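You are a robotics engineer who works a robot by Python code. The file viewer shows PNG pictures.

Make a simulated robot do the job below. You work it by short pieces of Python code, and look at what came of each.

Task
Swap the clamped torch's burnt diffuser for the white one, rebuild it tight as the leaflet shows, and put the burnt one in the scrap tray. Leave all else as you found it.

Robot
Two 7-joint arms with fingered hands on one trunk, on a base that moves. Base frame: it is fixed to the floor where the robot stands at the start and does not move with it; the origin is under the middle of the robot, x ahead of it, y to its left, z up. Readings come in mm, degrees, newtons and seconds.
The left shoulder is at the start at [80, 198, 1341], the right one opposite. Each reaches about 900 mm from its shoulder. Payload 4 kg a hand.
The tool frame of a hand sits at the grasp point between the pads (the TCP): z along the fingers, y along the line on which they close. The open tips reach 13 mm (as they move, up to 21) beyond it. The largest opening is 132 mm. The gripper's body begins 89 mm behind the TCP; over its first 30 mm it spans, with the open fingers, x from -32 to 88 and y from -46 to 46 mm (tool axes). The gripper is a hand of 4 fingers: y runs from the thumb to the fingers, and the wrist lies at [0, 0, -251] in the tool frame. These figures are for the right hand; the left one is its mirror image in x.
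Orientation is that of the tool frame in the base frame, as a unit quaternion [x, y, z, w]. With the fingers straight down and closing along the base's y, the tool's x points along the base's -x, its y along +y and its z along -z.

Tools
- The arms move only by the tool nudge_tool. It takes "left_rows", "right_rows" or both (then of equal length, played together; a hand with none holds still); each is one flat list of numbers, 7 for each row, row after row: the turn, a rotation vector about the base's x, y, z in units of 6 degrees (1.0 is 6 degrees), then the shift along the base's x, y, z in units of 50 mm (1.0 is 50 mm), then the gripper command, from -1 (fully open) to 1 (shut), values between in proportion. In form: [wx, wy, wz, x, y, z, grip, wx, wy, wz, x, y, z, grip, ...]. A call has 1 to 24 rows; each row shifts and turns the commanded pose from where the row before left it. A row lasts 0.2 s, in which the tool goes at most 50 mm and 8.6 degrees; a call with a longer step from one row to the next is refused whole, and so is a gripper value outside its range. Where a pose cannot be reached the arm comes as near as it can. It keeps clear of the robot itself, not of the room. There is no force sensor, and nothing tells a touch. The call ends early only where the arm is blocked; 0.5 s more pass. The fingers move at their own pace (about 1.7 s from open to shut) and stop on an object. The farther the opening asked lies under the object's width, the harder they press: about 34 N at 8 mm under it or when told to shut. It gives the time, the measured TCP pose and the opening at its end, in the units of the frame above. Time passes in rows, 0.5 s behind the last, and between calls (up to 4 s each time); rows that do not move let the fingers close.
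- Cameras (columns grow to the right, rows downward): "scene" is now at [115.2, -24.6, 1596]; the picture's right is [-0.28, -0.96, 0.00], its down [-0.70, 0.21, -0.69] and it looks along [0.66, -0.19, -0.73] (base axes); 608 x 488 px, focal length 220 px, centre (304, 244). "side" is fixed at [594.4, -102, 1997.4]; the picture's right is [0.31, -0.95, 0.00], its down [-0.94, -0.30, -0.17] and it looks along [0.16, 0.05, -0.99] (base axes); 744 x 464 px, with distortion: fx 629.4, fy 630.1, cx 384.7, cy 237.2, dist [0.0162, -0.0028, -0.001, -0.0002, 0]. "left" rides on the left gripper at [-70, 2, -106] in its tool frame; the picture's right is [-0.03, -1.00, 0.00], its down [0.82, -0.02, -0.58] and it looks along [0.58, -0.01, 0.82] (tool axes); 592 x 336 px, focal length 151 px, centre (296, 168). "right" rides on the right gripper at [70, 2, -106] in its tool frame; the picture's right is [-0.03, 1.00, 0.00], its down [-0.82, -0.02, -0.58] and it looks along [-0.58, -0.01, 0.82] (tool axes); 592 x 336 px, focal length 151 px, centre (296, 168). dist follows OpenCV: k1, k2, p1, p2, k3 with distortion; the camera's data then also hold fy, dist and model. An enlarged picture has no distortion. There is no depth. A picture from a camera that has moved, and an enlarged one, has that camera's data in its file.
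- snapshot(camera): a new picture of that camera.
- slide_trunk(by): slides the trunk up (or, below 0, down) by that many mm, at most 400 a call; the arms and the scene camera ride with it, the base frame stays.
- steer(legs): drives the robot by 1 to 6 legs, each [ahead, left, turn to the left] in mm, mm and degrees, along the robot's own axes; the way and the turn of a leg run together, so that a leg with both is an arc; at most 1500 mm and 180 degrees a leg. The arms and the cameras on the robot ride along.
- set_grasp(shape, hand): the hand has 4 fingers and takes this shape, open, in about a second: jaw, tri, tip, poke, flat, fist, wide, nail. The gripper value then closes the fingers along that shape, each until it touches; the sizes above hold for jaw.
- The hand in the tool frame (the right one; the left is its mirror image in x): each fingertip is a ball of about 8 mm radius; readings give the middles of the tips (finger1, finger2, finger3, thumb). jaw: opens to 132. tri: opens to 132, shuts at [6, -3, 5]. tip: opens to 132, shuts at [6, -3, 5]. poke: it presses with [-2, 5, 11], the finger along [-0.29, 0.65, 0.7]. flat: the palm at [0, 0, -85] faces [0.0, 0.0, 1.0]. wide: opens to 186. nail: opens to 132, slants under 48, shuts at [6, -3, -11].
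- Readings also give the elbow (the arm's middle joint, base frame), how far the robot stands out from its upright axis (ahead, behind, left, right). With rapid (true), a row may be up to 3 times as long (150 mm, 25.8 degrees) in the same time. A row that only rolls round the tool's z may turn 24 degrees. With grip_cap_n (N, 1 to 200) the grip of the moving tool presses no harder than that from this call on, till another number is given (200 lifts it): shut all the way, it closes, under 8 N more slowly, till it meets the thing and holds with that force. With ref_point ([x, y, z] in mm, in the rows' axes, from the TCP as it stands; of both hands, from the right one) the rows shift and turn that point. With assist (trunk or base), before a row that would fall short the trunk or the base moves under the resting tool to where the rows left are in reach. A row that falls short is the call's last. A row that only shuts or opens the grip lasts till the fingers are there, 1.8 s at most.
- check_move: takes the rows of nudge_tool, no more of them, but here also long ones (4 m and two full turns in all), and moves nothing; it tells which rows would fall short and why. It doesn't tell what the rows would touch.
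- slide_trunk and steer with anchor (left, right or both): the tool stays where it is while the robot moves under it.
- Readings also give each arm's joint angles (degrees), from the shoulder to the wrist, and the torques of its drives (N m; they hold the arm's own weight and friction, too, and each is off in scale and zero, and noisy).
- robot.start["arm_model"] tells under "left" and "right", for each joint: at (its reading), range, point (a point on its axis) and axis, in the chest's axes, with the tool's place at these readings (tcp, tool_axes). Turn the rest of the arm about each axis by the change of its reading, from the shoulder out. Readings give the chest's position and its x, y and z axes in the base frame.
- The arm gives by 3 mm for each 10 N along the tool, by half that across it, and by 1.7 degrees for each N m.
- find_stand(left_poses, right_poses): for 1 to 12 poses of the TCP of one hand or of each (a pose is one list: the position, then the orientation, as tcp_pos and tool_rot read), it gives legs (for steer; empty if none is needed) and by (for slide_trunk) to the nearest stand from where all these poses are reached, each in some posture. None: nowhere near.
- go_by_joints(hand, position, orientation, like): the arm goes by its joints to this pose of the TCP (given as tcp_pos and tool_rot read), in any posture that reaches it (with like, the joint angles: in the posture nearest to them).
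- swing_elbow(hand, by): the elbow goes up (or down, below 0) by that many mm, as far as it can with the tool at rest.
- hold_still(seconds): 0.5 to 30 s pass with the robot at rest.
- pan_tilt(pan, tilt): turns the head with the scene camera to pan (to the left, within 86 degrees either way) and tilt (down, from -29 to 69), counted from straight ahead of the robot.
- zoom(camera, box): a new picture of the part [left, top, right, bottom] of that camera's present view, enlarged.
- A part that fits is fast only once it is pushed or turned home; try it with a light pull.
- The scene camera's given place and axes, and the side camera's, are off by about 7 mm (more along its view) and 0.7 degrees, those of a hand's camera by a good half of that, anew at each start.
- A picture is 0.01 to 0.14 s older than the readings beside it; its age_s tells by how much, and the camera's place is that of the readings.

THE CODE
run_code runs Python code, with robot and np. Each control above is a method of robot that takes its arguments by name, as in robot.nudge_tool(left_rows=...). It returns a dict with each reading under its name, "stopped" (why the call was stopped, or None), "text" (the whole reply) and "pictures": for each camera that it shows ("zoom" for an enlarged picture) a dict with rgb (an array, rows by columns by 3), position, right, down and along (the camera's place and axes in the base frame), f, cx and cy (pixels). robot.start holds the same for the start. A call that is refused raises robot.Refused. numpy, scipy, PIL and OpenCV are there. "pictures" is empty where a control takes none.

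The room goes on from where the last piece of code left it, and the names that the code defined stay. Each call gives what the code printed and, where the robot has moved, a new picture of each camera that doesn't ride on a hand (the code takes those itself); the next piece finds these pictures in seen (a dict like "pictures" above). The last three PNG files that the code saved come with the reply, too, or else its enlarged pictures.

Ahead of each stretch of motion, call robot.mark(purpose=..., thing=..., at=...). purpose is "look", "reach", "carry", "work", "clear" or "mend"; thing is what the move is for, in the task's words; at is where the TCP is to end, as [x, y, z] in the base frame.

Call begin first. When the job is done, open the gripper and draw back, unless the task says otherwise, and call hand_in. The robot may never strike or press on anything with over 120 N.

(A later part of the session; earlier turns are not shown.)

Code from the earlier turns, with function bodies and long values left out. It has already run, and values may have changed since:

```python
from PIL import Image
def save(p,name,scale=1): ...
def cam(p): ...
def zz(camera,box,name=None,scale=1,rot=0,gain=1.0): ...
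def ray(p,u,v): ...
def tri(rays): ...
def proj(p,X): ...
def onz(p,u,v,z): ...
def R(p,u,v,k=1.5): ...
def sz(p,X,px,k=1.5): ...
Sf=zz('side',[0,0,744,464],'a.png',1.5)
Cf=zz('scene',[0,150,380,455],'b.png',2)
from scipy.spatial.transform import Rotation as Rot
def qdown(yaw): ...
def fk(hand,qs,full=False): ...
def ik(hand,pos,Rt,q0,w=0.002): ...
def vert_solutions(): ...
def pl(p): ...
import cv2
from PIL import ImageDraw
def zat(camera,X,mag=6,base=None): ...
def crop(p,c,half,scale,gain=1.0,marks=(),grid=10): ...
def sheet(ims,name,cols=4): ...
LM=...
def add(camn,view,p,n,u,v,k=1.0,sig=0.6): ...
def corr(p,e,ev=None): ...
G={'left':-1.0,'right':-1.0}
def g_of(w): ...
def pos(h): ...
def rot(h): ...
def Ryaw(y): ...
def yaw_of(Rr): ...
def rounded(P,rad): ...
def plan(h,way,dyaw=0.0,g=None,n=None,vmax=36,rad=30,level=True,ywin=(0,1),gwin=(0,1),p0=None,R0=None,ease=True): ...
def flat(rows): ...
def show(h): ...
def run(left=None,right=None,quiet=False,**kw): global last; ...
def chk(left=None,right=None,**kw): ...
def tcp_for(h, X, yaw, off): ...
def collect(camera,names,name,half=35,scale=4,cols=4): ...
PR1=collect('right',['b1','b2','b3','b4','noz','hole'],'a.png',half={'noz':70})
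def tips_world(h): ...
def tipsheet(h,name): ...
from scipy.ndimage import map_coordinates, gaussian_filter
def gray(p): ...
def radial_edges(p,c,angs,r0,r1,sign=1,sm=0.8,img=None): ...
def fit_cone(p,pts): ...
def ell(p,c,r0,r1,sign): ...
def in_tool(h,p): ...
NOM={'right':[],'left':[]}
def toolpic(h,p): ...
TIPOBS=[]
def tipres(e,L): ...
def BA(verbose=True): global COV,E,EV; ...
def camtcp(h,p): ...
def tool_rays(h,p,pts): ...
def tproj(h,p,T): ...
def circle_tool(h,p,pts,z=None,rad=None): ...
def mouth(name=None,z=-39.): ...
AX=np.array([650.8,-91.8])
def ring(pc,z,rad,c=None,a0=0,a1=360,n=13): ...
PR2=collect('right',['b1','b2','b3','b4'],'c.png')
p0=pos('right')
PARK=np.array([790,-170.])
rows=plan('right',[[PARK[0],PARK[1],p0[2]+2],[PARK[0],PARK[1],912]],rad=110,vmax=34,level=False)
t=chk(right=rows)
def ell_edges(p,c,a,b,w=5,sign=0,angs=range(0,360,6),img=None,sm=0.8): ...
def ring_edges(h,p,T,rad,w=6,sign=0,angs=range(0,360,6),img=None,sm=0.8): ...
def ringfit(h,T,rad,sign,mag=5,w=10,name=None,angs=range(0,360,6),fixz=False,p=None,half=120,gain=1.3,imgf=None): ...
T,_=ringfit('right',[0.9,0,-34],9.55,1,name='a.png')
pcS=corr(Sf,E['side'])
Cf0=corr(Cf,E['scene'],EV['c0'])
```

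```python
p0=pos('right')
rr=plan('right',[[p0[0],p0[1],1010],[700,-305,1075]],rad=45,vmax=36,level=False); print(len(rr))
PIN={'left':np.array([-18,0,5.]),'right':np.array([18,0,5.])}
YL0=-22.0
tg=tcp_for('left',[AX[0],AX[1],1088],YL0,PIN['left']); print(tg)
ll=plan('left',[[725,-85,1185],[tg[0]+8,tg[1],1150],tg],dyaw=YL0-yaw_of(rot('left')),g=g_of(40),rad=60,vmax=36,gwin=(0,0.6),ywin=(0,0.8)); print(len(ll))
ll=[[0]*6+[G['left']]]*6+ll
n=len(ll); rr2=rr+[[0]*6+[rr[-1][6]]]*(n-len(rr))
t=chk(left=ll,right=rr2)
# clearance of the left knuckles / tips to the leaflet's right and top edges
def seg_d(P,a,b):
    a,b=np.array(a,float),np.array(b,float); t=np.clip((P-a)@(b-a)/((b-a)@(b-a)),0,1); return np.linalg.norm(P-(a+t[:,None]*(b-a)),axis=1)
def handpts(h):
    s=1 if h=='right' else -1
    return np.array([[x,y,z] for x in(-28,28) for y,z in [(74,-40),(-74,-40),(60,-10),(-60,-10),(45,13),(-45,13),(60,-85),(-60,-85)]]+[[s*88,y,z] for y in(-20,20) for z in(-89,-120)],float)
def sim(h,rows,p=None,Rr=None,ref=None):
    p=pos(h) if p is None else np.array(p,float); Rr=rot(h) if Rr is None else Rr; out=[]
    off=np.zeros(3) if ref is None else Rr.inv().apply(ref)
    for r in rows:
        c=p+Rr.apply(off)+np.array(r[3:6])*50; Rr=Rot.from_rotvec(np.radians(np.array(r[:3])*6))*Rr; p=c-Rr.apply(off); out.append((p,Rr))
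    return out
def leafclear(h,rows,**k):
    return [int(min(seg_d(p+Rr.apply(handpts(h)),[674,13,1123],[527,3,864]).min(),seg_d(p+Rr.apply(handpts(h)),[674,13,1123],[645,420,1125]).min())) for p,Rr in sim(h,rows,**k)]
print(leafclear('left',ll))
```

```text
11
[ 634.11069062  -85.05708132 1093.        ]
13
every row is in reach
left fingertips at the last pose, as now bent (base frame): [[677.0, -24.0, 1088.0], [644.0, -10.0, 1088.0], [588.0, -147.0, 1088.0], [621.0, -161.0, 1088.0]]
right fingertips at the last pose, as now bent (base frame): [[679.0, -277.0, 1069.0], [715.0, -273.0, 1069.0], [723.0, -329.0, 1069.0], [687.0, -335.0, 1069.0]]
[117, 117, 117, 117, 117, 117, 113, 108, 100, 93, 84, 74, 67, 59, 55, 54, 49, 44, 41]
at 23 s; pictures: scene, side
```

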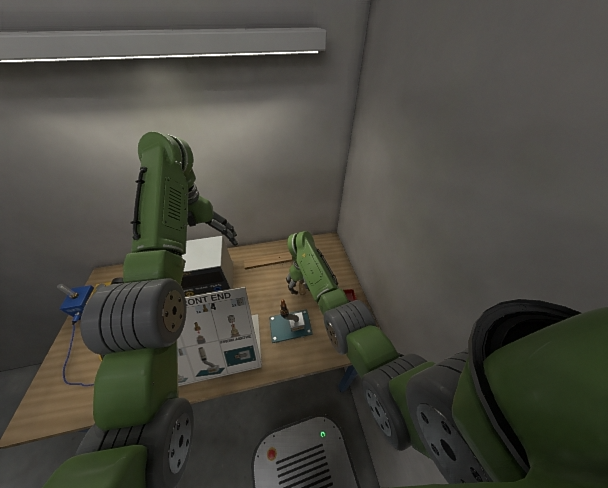

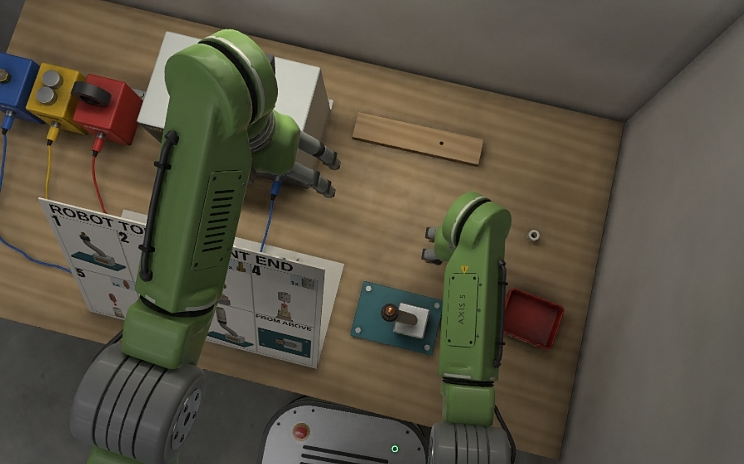

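```python
robot.mark(purpose='clear',thing="torch's nozzle",at=[700,-305,1075])
run(right=rr)
RT0=zat('right',[651,-92,1030],mag=4); save(RT0,'a.png',2)
CT0=zat('scene',[651,-92,1030],mag=6)
ST0=zat('side',[651,-92,1030],mag=6)
robot.mark(purpose='reach',thing="contact tip",at=[float(x) for x in tg])
run(left=ll[6:])
r=robot.snapshot(camera='left'); save(r['pictures']['left'],'b.png',2)
TL1=tipsheet('left','c.png')
```

```text
right t 25.2 pos [700.1, -303.3, 1074.7] yaw 8.0 z [-1.e-04  2.e-03 -1.e+00] w 40.7 
   q [10.5, -20.9, 88.5, 45.7, 118.8, 149.4, 18.3] tau [-1.49, 10.45, 12.52, 6.29, -0.26, 0.09, -0.12] 
   tips [[18.0, 27.8, 4.7], [-17.3, 28.0, 5.2], [-17.7, -28.4, 4.9], [18.0, -28.3, 5.0]] stopped None chest [191.2, -103.4, 1425.5]
left t 28.8 pos [633.3, -86.3, 1093.3] yaw -21.9 z [-2.e-03  4.e-04 -1.e+00] w 39.6 
   q [-33.9, -11.7, 91.8, 31.2, 122.5, 144.6, -143.5] tau [3.67, 9.92, 13.25, 6.16, -0.06, -0.01, -0.11] 
   tips [[-18.1, 27.8, 4.8], [18.3, 27.9, 4.4], [17.6, -27.3, 4.5], [-18.3, -28.3, 5.2]] stopped None chest [190.6, -103.2, 1425.9]
at 29 s; pictures: scene, side, a.png, b.png, c.png
```

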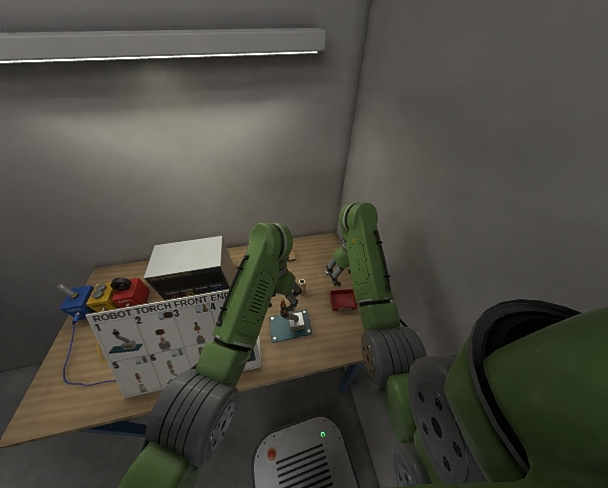

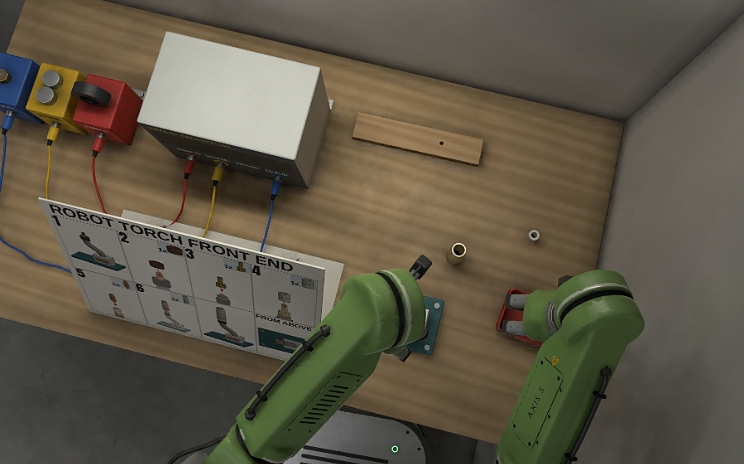

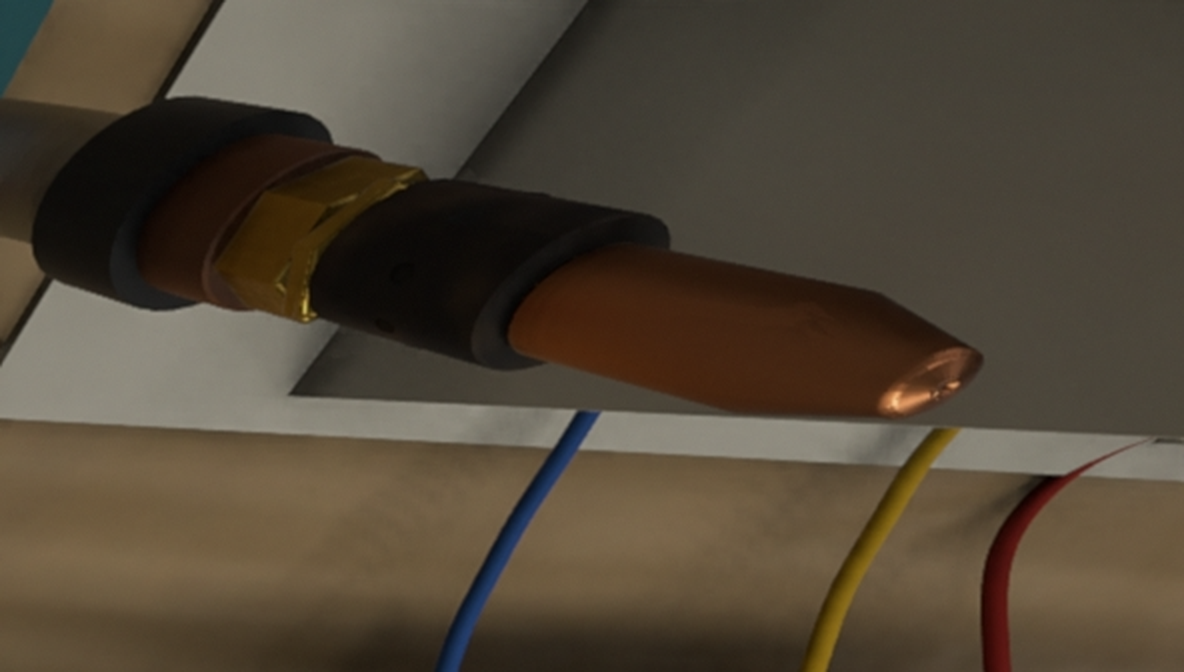

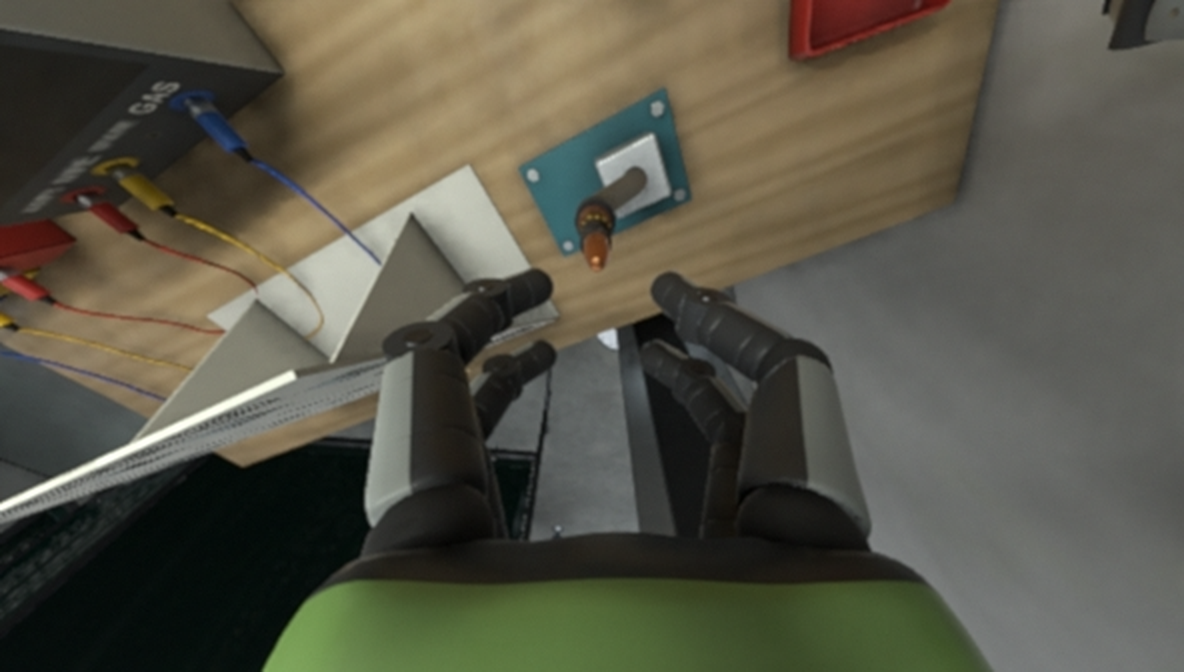

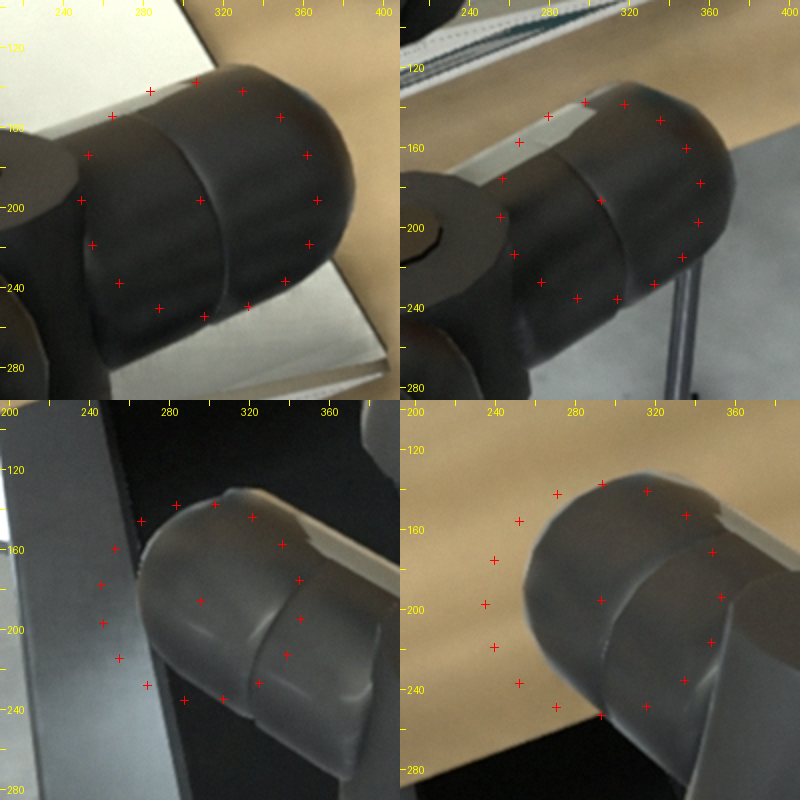

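```python
NOM['left'].append(in_tool('left',TL1[0])); NOM['right'].append(in_tool('right',zat('right',[651,-92,1030])))
TP={h:toolpic(h,{}) for h in NOM}
ims=[];fits=[]
for p,X,c0,a0,sg in zip(TL1,tips_world('left'),[(327,190),(322,180),(316,181),(313,191)],[-18,-25,208,215],[1,1,-1,1]):
    e=radial_edges(p,c0,np.radians(np.arange(a0-70,a0+81,5)),42,68,sg)
    c,al,sd=fit_cone(p,e); D=np.linalg.norm(X-np.array(p['position']))
    print(c.round(1),'radius',round(D*np.sin(al),2),sd); fits.append(c)
    ims.append(crop(p,c,90,2,1.8,[c]+list(e),grid=20))
sheet(ims,'a.png',2)
LM['tip']=np.array([650.8,-91.8,1063.6])
PL2=collect('left',['b1','b2','b3','b4','tip'],'b.png')
PR3=collect('right',['tip','white','b1','b2'],'c.png',half={'tip':70})
```

```text
[328.1 189. ] radius 7.67 0.7727834368357671
[320.3 180.9] radius 8.11 1.626838410224177
[318.5 187.1] radius 8.81 2.635597709669111
[311.9 190.7] radius 7.47 0.45800593072682994
at 29 s; pictures: a.png, b.png, c.png
```

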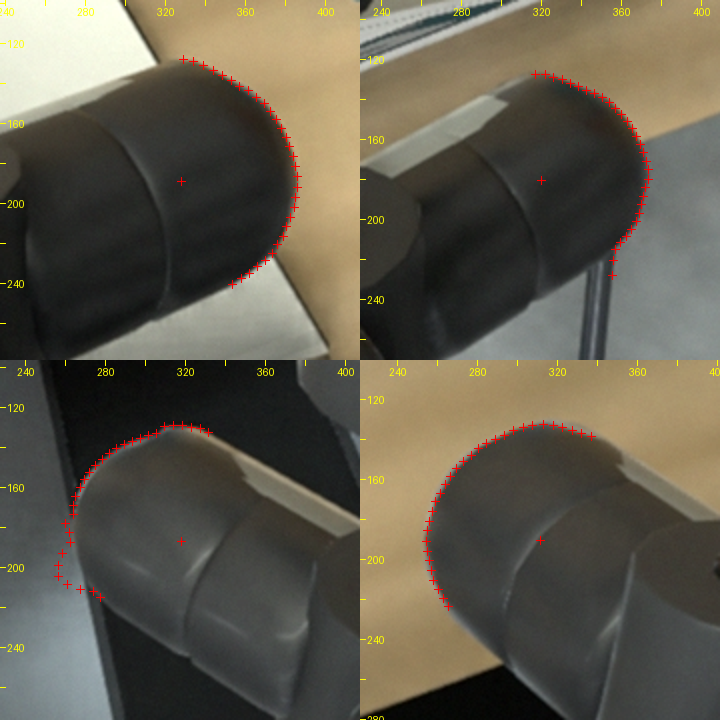

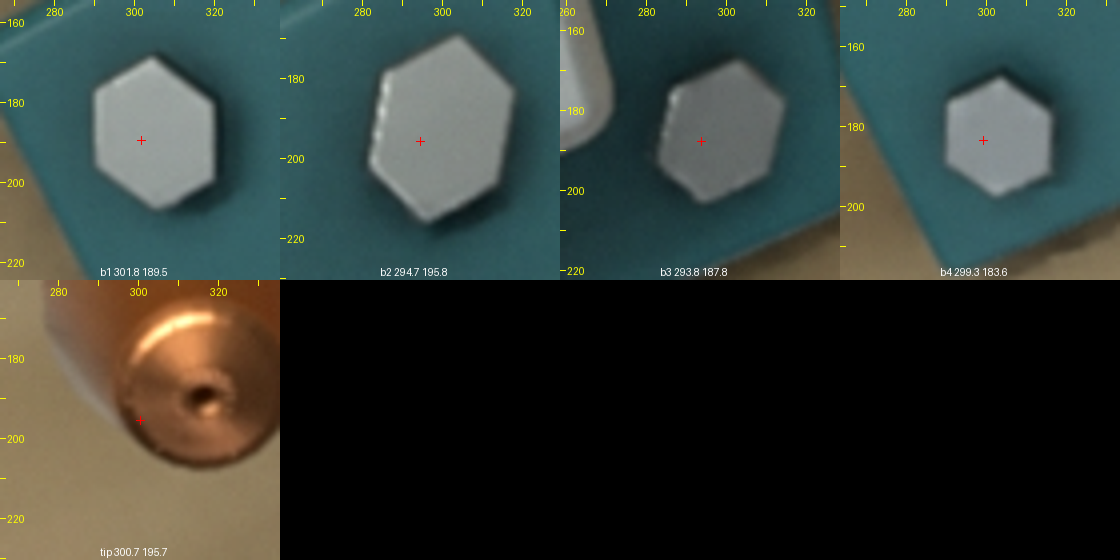

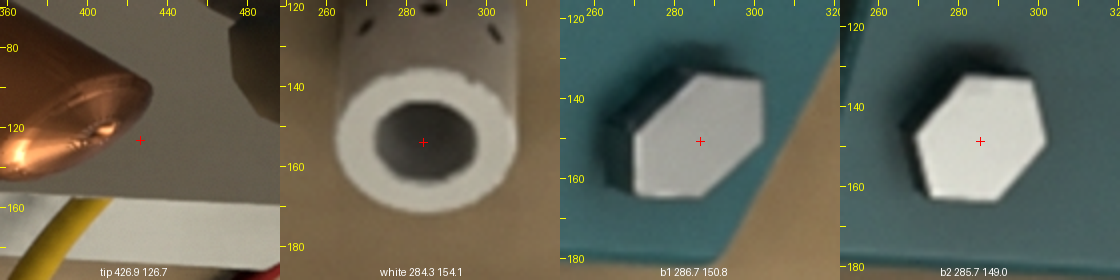

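```python
fits[2]=np.array([315.5,181.0])
for p,c,T in zip(TL1,fits,[(-18,28,5),(18,28,5),(18,-28,5),(-18,-28,5)]):
    TIPOBS.append(('left',{k:p[k] for k in('f','cx','cy')},c,np.array(T,float)))
for n,uv in {'b1':(305.1,187.7),'b2':(300,192.5),'b3':(298.7,185),'b4':(303.3,182.4),'tip':(316.3,189.6)}.items(): add('left','l2',PL2[n],n,*uv)
add('right','r3',PR3['tip'],'tip',405,121.5,sig=2.0)
for n,uv in {'white':(285,153.6),'b1':(286.3,149.3),'b2':(285.7,147.7)}.items(): add('right','r3',PR3[n],n,*uv)
for n,uv in {'b1':(285.7,152.9),'b2':(283,151.4),'b3':(282,146),'b4':(285.8,148.3)}.items(): add('right','r2',PR2[n],n,*uv)
add('right','r1',PR1['noz'],'tip',296.7,157.8,sig=1.0)
BA(); print({v:e.round(2) for v,e in EV.items()})
for h in NOM: print(h,np.mean([n['position'] for n in NOM[h]],0))
ct,Rt=camtcp('left',PL2['tip']); ct=ct+EV['l2'][:3]; print('camtcp',ct,'tip in tool',Rt.T@(LM['tip']-ct))
pc=corr(RT0,E['right'],EV['r3']); AX=LM['tip'][:2].copy()
mk=ring(pc,1031.5,10)+ring(pc,1032,6.75)+ring(pc,1053,6.75)+ring(pc,1011,10)+ring(pc,986.5,14)
crop(RT0,(296,130),(296,110),2,1.8,mk,20).save('a.png')
```

```text
cost 42.3 n 96
scene [-0.31  1.93 -2.04 -0.01 -0.23 -0.1 ] +- [1.98 2.3  1.93 0.17 0.15 0.15]
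side [-0.27 -3.29  1.94  0.12 -0.    0.12] +- [2.5  3.23 2.28 0.19 0.16 0.13]
left [-3.8  -1.49 -4.43  0.31  0.14  0.03] +- [0.27 0.32 0.41 0.13 0.1  0.11]
right [ 2.71  5.18  1.98 -0.19  0.41 -0.05] +- [0.32 0.32 0.28 0.13 0.12 0.1 ]
b1 [685.9 -41.2 872.5] +- [0.6 0.5 0.9]
b2 [ 694.3 -166.5  872.2] +- [0.6 0.6 0.8]
b3 [ 618.8 -171.5  872.1] +- [0.6 0.6 0.9]
b4 [610.4 -46.2 872.4] +- [0.6 0.5 1. ]
hole [983.  -87.3 876.4] +- [1.2 0.8 1.4]
noz [ 650.7  -91.5 1066. ] +- [0.7 0.4 1.4]
tip [ 650.9  -91.5 1062.9] +- [0.4 0.3 0.5]
white [ 867.4 -295.6  881.8] +- [0.8 0.8 1.1]
tipres [ 0.4  1.5 -0.3 -1.6 -1.4 -1.3  1.   1.2 -1.8  0.6  0.7 -1.3  0.9  0.6
  0.2  0.6]
{'c0': array([-0.14,  0.16,  0.09,  0.  , -0.01,  0.03]), 'c1': array([-0.1 , -0.02, -0.21,  0.  ,  0.02,  0.  ]), 'l0': array([0.14, 0.2 , 0.1 , 0.03, 0.01, 0.06]), 'l1': array([ 0.52, -0.34, -0.38, -0.  , -0.08,  0.04]), 'l2': array([ 0.17,  0.07, -0.47,  0.01,  0.03, -0.05]), 'r0': array([-0.26,  0.96,  0.1 , -0.01,  0.03,  0.02]), 'r1': array([-0.51,  0.02,  0.32,  0.02, -0.05,  0.04]), 'r2': array([-0.31, -0.03, -0.08, -0.01,  0.04,  0.03]), 'r3': array([ 0.13,  0.07,  0.55,  0.02, -0.01, -0.03]), 's': array([ 0.05,  0.02, -0.01,  0.  , -0.  , -0.  ])}
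right [  70.28619103    1.64092333 -105.26235696]
left [ -69.51847229    1.91377022 -107.1380768 ]
camtcp [ 633.90086396  -86.34770046 1093.7435885 ] tip in tool [-17.75286459   1.57862116  30.77597493]
at 29 s; pictures: a.png
```

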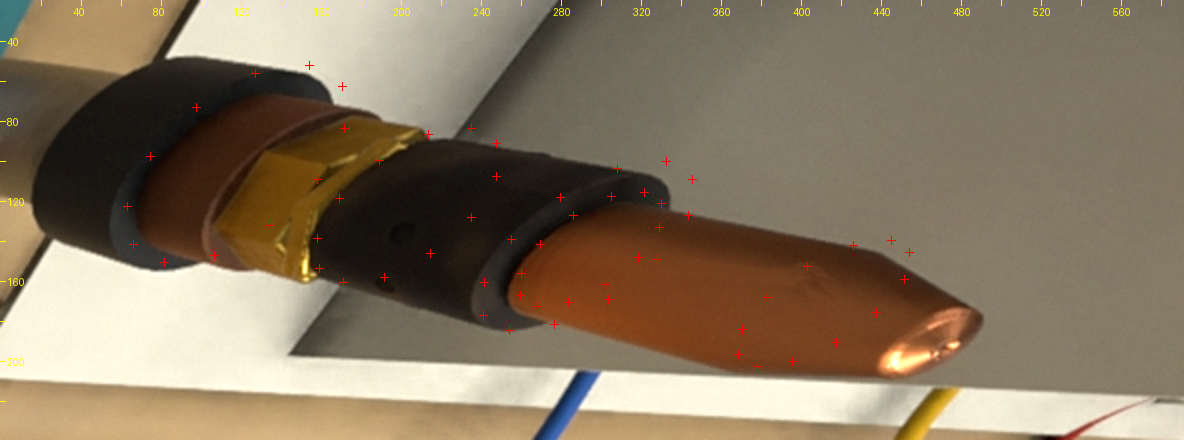

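```python
d=Rt@np.array([0.25,1.58,0])+np.array([0,0,-42.7]); print(d)
p0=pos('left')
rows=plan('left',[p0+[d[0],d[1],-15],p0+d],g=g_of(30),n=5,rad=8,level=False)
robot.mark(purpose='reach',thing="contact tip",at=[float(x) for x in p0+d])
run(left=rows)
def tview(h,T,mag=6): return zat(h,pos(h)+rot(h).apply(T),mag=mag)
def tring(h,p,T,rad,n=13): return [tproj(h,p,np.array(T)+[rad*np.cos(t),rad*np.sin(t),0]) for t in np.linspace(0,2*np.pi,n)]
pl_=tview('left',[-18,0,5],mag=4)
mk=[tproj('left',pl_,[-18,0,-11.9])]+tring('left',pl_,[-18,0,21],9.5)+tring('left',pl_,[-18,0,-1],6.5)
crop(pl_,(296,168),(200,160),3,1.5,mk,20).save('a.png')
RT1=zat('right',[651,-92,1035],mag=4); save(RT1,'b.png',2)
ref=rot('left').apply([-18,0,0])
for deg in (24,8.5):
    try: chk(left=[[0,0,deg/6,0,0,0,G['left']]]*3,ref_point=[float(x) for x in ref])
    except Exception as e: print(deg,e)
```

```text
[  0.35594908   1.55959519 -42.69909859]
left t 30.3 pos [633.8, -84.5, 1050.6] yaw -21.9 z [-2.e-03  4.e-04 -1.e+00] w 27.7 
   q [-33.8, -12.7, 84.4, 36.2, 127.5, 138.0, -138.7] tau [3.41, 10.01, 13.41, 6.02, -0.1, -0.07, 0.05] 
   tips [[-17.9, 21.0, 5.3], [18.4, 21.5, 4.7], [18.3, -21.6, 5.5], [-18.2, -21.7, 5.8]] stopped None chest [190.6, -103.2, 1425.9]
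every row is in reach
left fingertips at the last pose, as now bent (base frame): [[633.0, -76.0, 1046.0], [610.0, -104.0, 1046.0], [643.0, -132.0, 1046.0], [666.0, -105.0, 1046.0]]
every row is in reach
left fingertips at the last pose, as now bent (base frame): [[648.0, -69.0, 1046.0], [612.0, -71.0, 1046.0], [615.0, -115.0, 1046.0], [651.0, -112.0, 1046.0]]
at 30 s; pictures: scene, side, a.png, b.png
```

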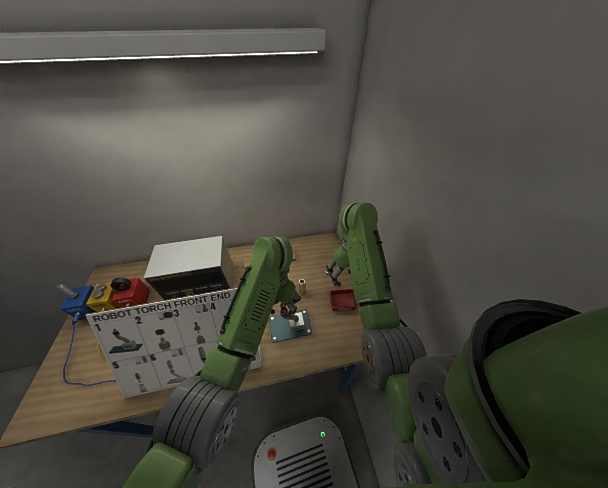

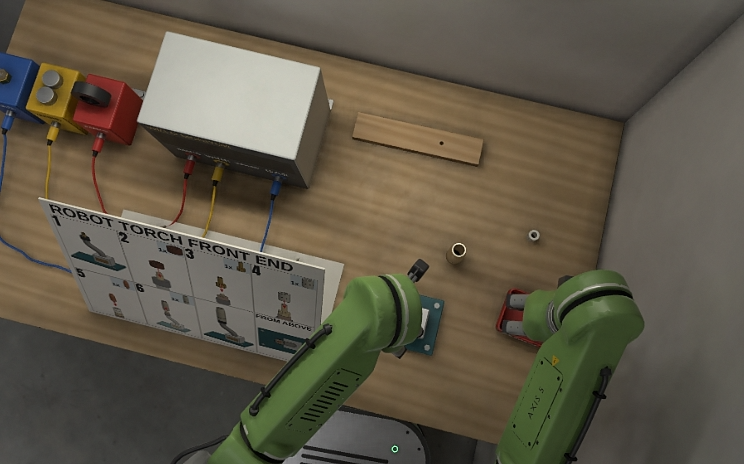

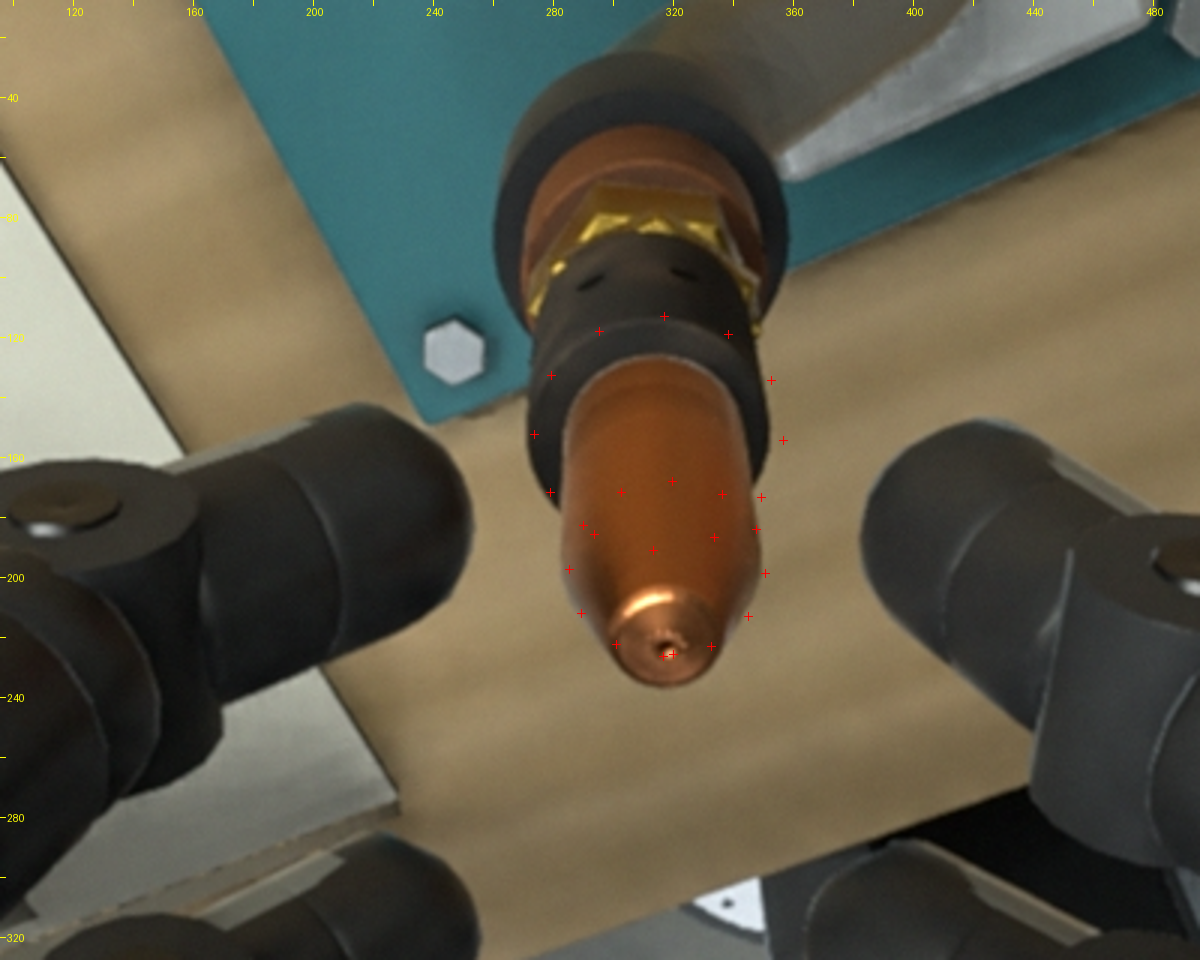

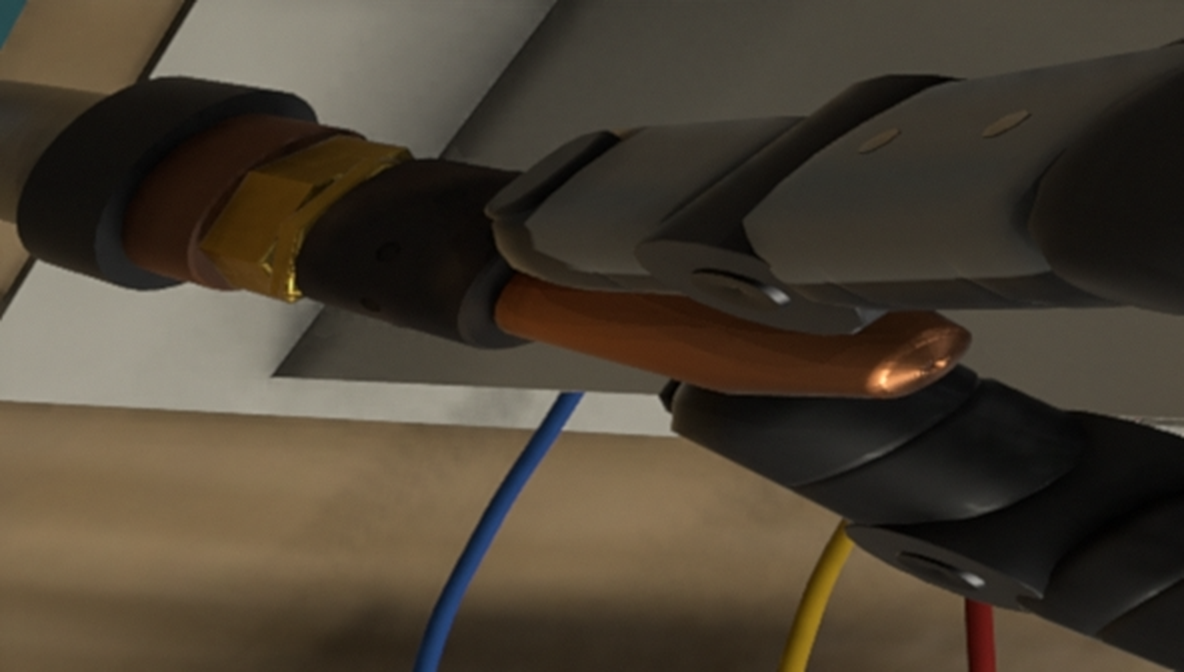

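```python
def turn(h,deg,dz=0.0,off=None,vmax=20,g=None,quiet=False,dxy=(0,0)):
    off=np.array([PIN[h][0],0,0.]) if off is None else np.array(off,float)
    n=int(max(2,np.ceil(abs(deg)/vmax)+1)); w=np.ones(n); w[0]=w[-1]=0.5; w/=w.sum()
    g=G[h] if g is None else g
    rows=[[0,0,deg*x/6,dxy[0]*x/50,dxy[1]*x/50,dz*x/50,g] for x in w]
    ref=[float(x) for x in rot(h).apply(off)]
    return run(**{h:rows},ref_point=ref,quiet=quiet)
def pinch_pos(h): return (pos(h)+rot(h).apply(PIN[h])).round(1)
def look(tag=''):
    pl_=tview('left',[-18,0,5],mag=4); pr_=zat('right',[651,-92,1035],mag=4)
    a=crop(pl_,(316,168),(150,160),2,1.5,[tproj('left',pl_,[-18,0,-11.9])],20); b=crop(pr_,(296,140),(296,130),2,1.8,[],20)
    print('pinch',pinch_pos('left'),'camtcp pinch',(lambda c:(c[0]+c[1]@PIN['left']).round(1))(camtcp('left',pl_)))
    return pl_,pr_,a,b
robot.mark(purpose='work',thing="contact tip",at=[float(x) for x in tcp_for('left',[AX[0],AX[1],1046],38,PIN['left'])])
run(left=[[0,0,0,0,0,0,1.0]],grip_cap_n=200)
pl1,pr1,a1,b1=look()
turn('left',60,dz=0.2,vmax=15)
pl2,pr2,a2,b2=look()
sheet([a1,a2],'a.png',2); sheet([b1,b2],'b.png',1)
```

```text
left t 31.6 pos [633.8, -84.4, 1050.8] yaw -21.9 z [-2.e-03  4.e-04 -1.e+00] w 4.2 
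   q [-33.8, -12.8, 84.4, 36.3, 127.5, 138.0, -138.7] tau [2.93, 9.84, 12.44, 4.98, 0.05, -0.04, -0.13] 
   tips [[-18.2, 14.3, 5.9], [17.7, 6.1, 6.6], [18.2, -8.8, 6.4], [-18.3, -14.0, 5.5]] stopped None chest [190.5, -103.2, 1425.9]
pinch [ 650.5  -91.1 1045.8] camtcp pinch [ 649.8  -91.9 1046.1]
Traceback (most recent call last):
  File "code37", line 18, in <module>
    turn('left',60,dz=0.2,vmax=15)
    ~~~~^^^^^^^^^^^^^^^^^^^^^^^^^^
  File "code37", line 8, in turn
    return run(**{h:rows},ref_point=ref,quiet=quiet)
  File "code16", line 47, in run
    last=robot.nudge_tool(**a,**kw)
Refused: row 2 steps farther than a row can; nothing moved
at 32 s; pictures: scene, side, 198_zoom.png, 200_zoom.png
```

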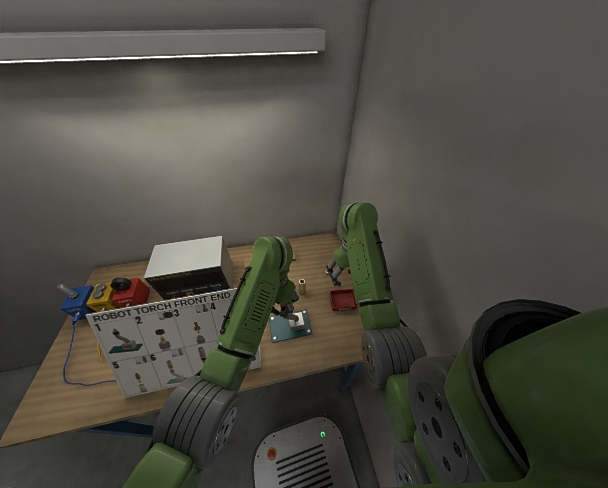

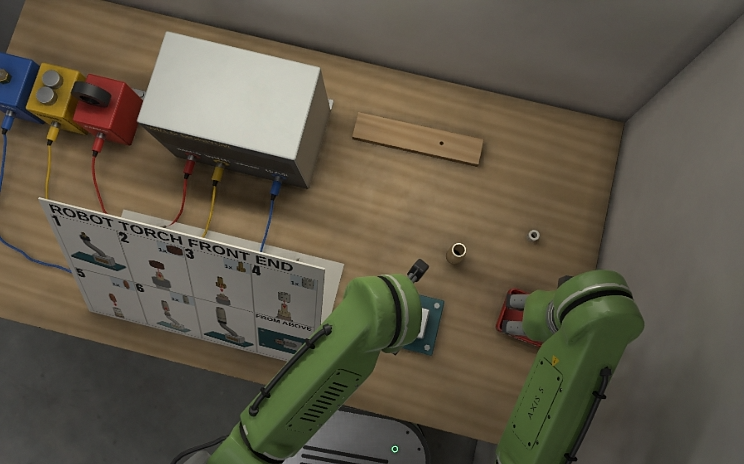

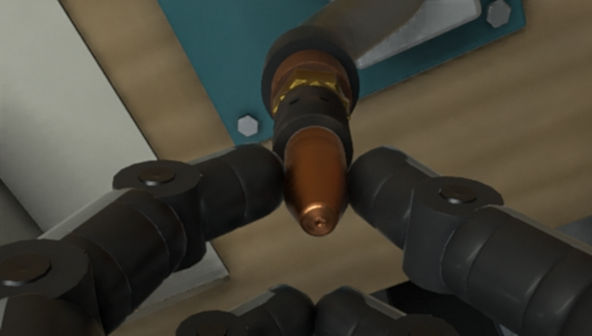

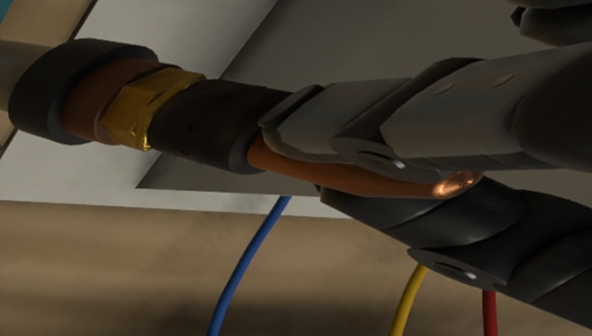

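```python
def turn(h,deg,dz=0.0,off=None,vmax=8.3,g=None,quiet=False,dxy=(0,0),rapid=False):
    off=np.array([PIN[h][0],0,0.]) if off is None else np.array(off,float)
    n=int(max(2,np.ceil(abs(deg)/vmax)+1)); w=np.ones(n); w[0]=w[-1]=0.5; w/=w.sum()
    g=G[h] if g is None else g
    rows=[[0,0,deg*x/6,dxy[0]*x/50,dxy[1]*x/50,dz*x/50,g] for x in w]
    ref=[float(x) for x in rot(h).apply(off)]
    kw={'rapid':True} if rapid else {}
    return run(**{h:rows},ref_point=ref,quiet=quiet,**kw)
turn('left',60,dz=0.2)
pl2,pr2,a2,b2=look()
sheet([a1,a2],'a.png',2); sheet([b1,b2],'b.png',1)
```

```text
left t 33.9 pos [635.3, -102.0, 1051.0] yaw 38.1 z [ 0.  0. -1.] w 5.8 
   q [-35.7, -6.6, 71.8, 46.8, 121.3, 146.1, -83.0] tau [4.79, 10.27, 12.32, 4.87, -1.09, -0.2, 0.08] 
   tips [[-17.5, 10.7, 4.9], [17.6, 3.2, 3.9], [18.2, -6.3, 3.7], [-18.1, -11.1, 4.3]] stopped None chest [190.1, -103.6, 1426.0]
pinch [ 649.5  -90.9 1046. ] camtcp pinch [ 650.   -93.2 1045.3]
at 34 s; pictures: scene, side, a.png, b.png
```

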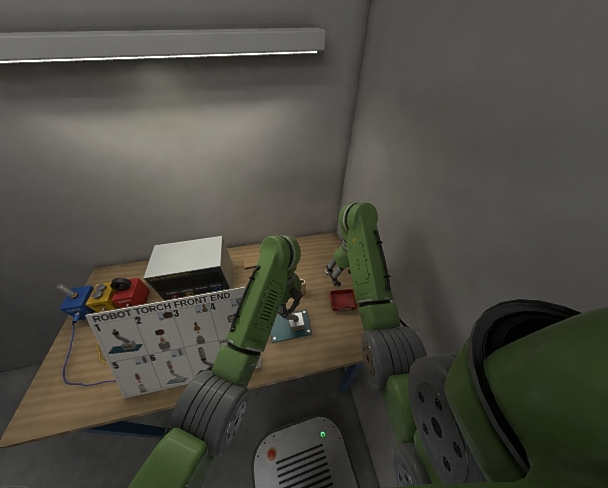

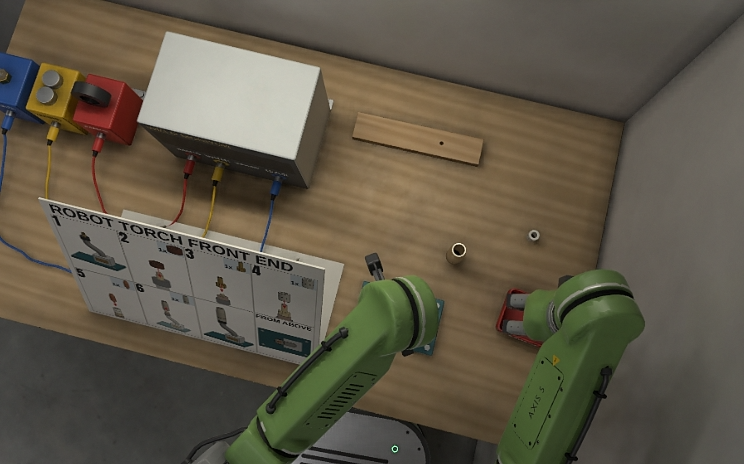

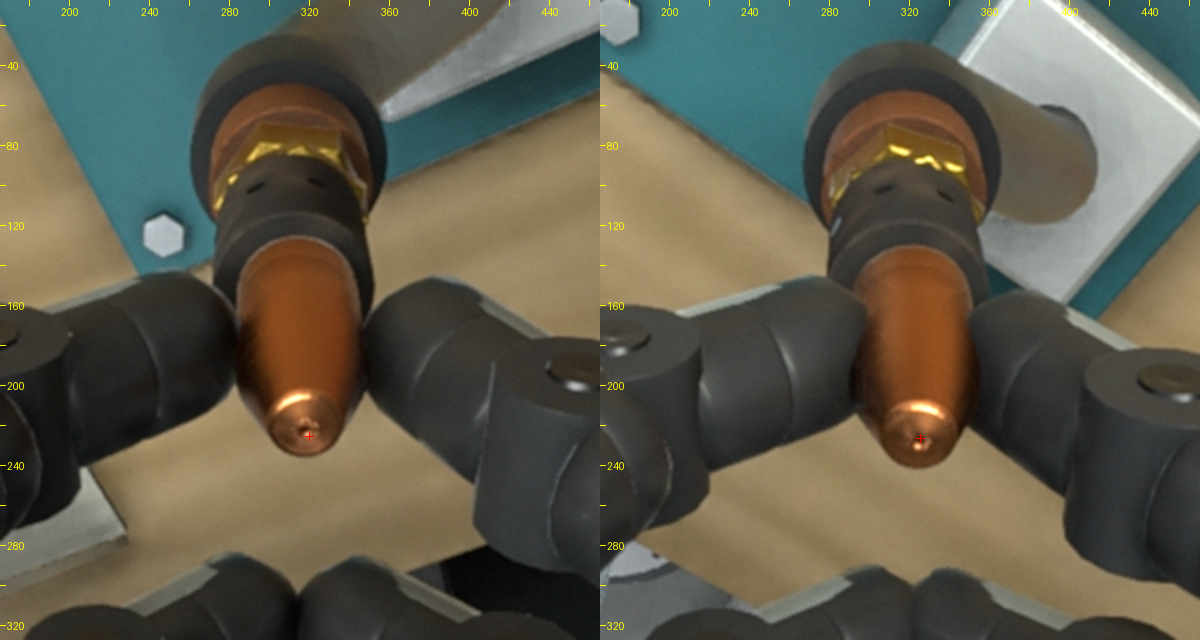

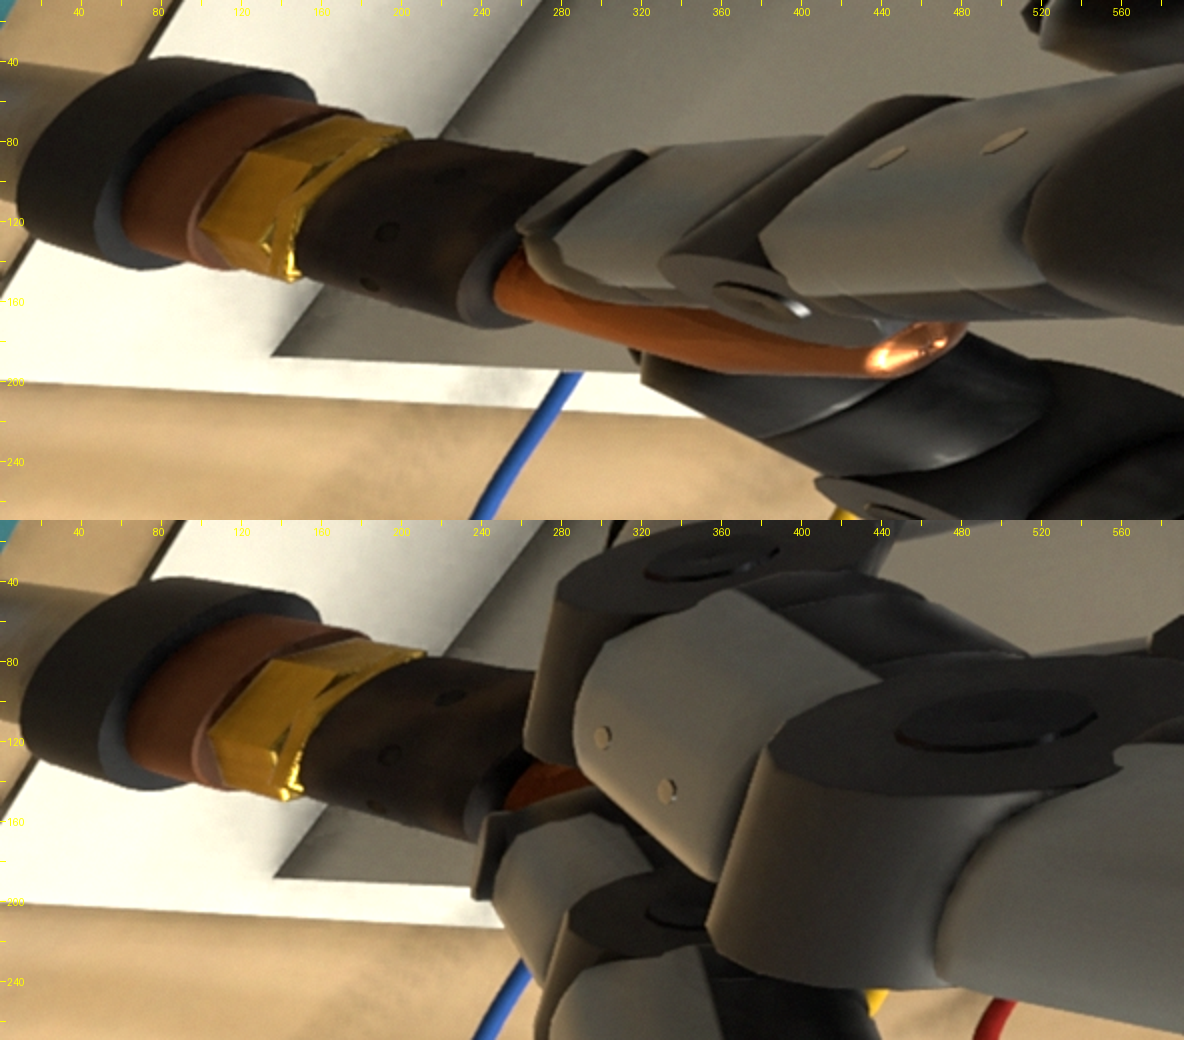

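```python
def azim(p,camn,uv,z,ev=None):
    pc=corr(p,E[camn],ev); X=onz(pc,uv[0],uv[1],z); d=X[:2]-AX; return round(float(np.degrees(np.arctan2(d[1],d[0]))),1),round(float(np.hypot(*d)),1)
def unwrap(p,camn,rad,z0=985,z1=1035,a0=None,span=80,ev=None,gain=1.8):
    pc=corr(p,E[camn],ev); d=pc['position'][:2]-AX; a0=np.degrees(np.arctan2(d[1],d[0])) if a0 is None else a0
    A=np.arange(round(a0)-span,round(a0)+span,0.25); Z=np.arange(z1,z0,-0.1)
    AA,ZZ=np.meshgrid(np.radians(A),Z); X=np.stack([AX[0]+rad*np.cos(AA),AX[1]+rad*np.sin(AA),ZZ],-1)-pc['position']
    zc=X@pc['along']; U=pc['cx']+pc['f']*(X@pc['right'])/zc; V=pc['cy']+pc['f']*(X@pc['down'])/zc
    im=cv2.remap(np.clip(np.array(p['rgb']).astype('float32')*gain,0,255).astype('uint8'),U.astype('float32'),V.astype('float32'),cv2.INTER_CUBIC)
    im=Image.fromarray(im); dr=ImageDraw.Draw(im)
    for a in range(int(np.ceil(A[0]/10)*10),int(A[-1]),10): x=(a-A[0])*4; dr.line([x,0,x,6],fill='yellow'); dr.text((x-8,7),str(a),fill='yellow')
    for z in range(int(z0),int(z1),5): y=(z1-z)*10; dr.line([0,y,6,y],fill='yellow'); dr.text((8,y-5),str(z),fill='yellow')
    return im
sheet([unwrap(pr1,'right',10.5),unwrap(pr2,'right',10.5),unwrap(pl1,'left',10.5),unwrap(pl2,'left',10.5)],'a.png',2)
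CT1=zat('scene',[651,-92,1030],mag=6)
sheet([crop(CT0,(307,250),(50,60),6,1.6),crop(CT1,(307,250),(50,60),6,1.6)],'b.png',2)
```

```text
at 34 s; pictures: a.png, b.png
```

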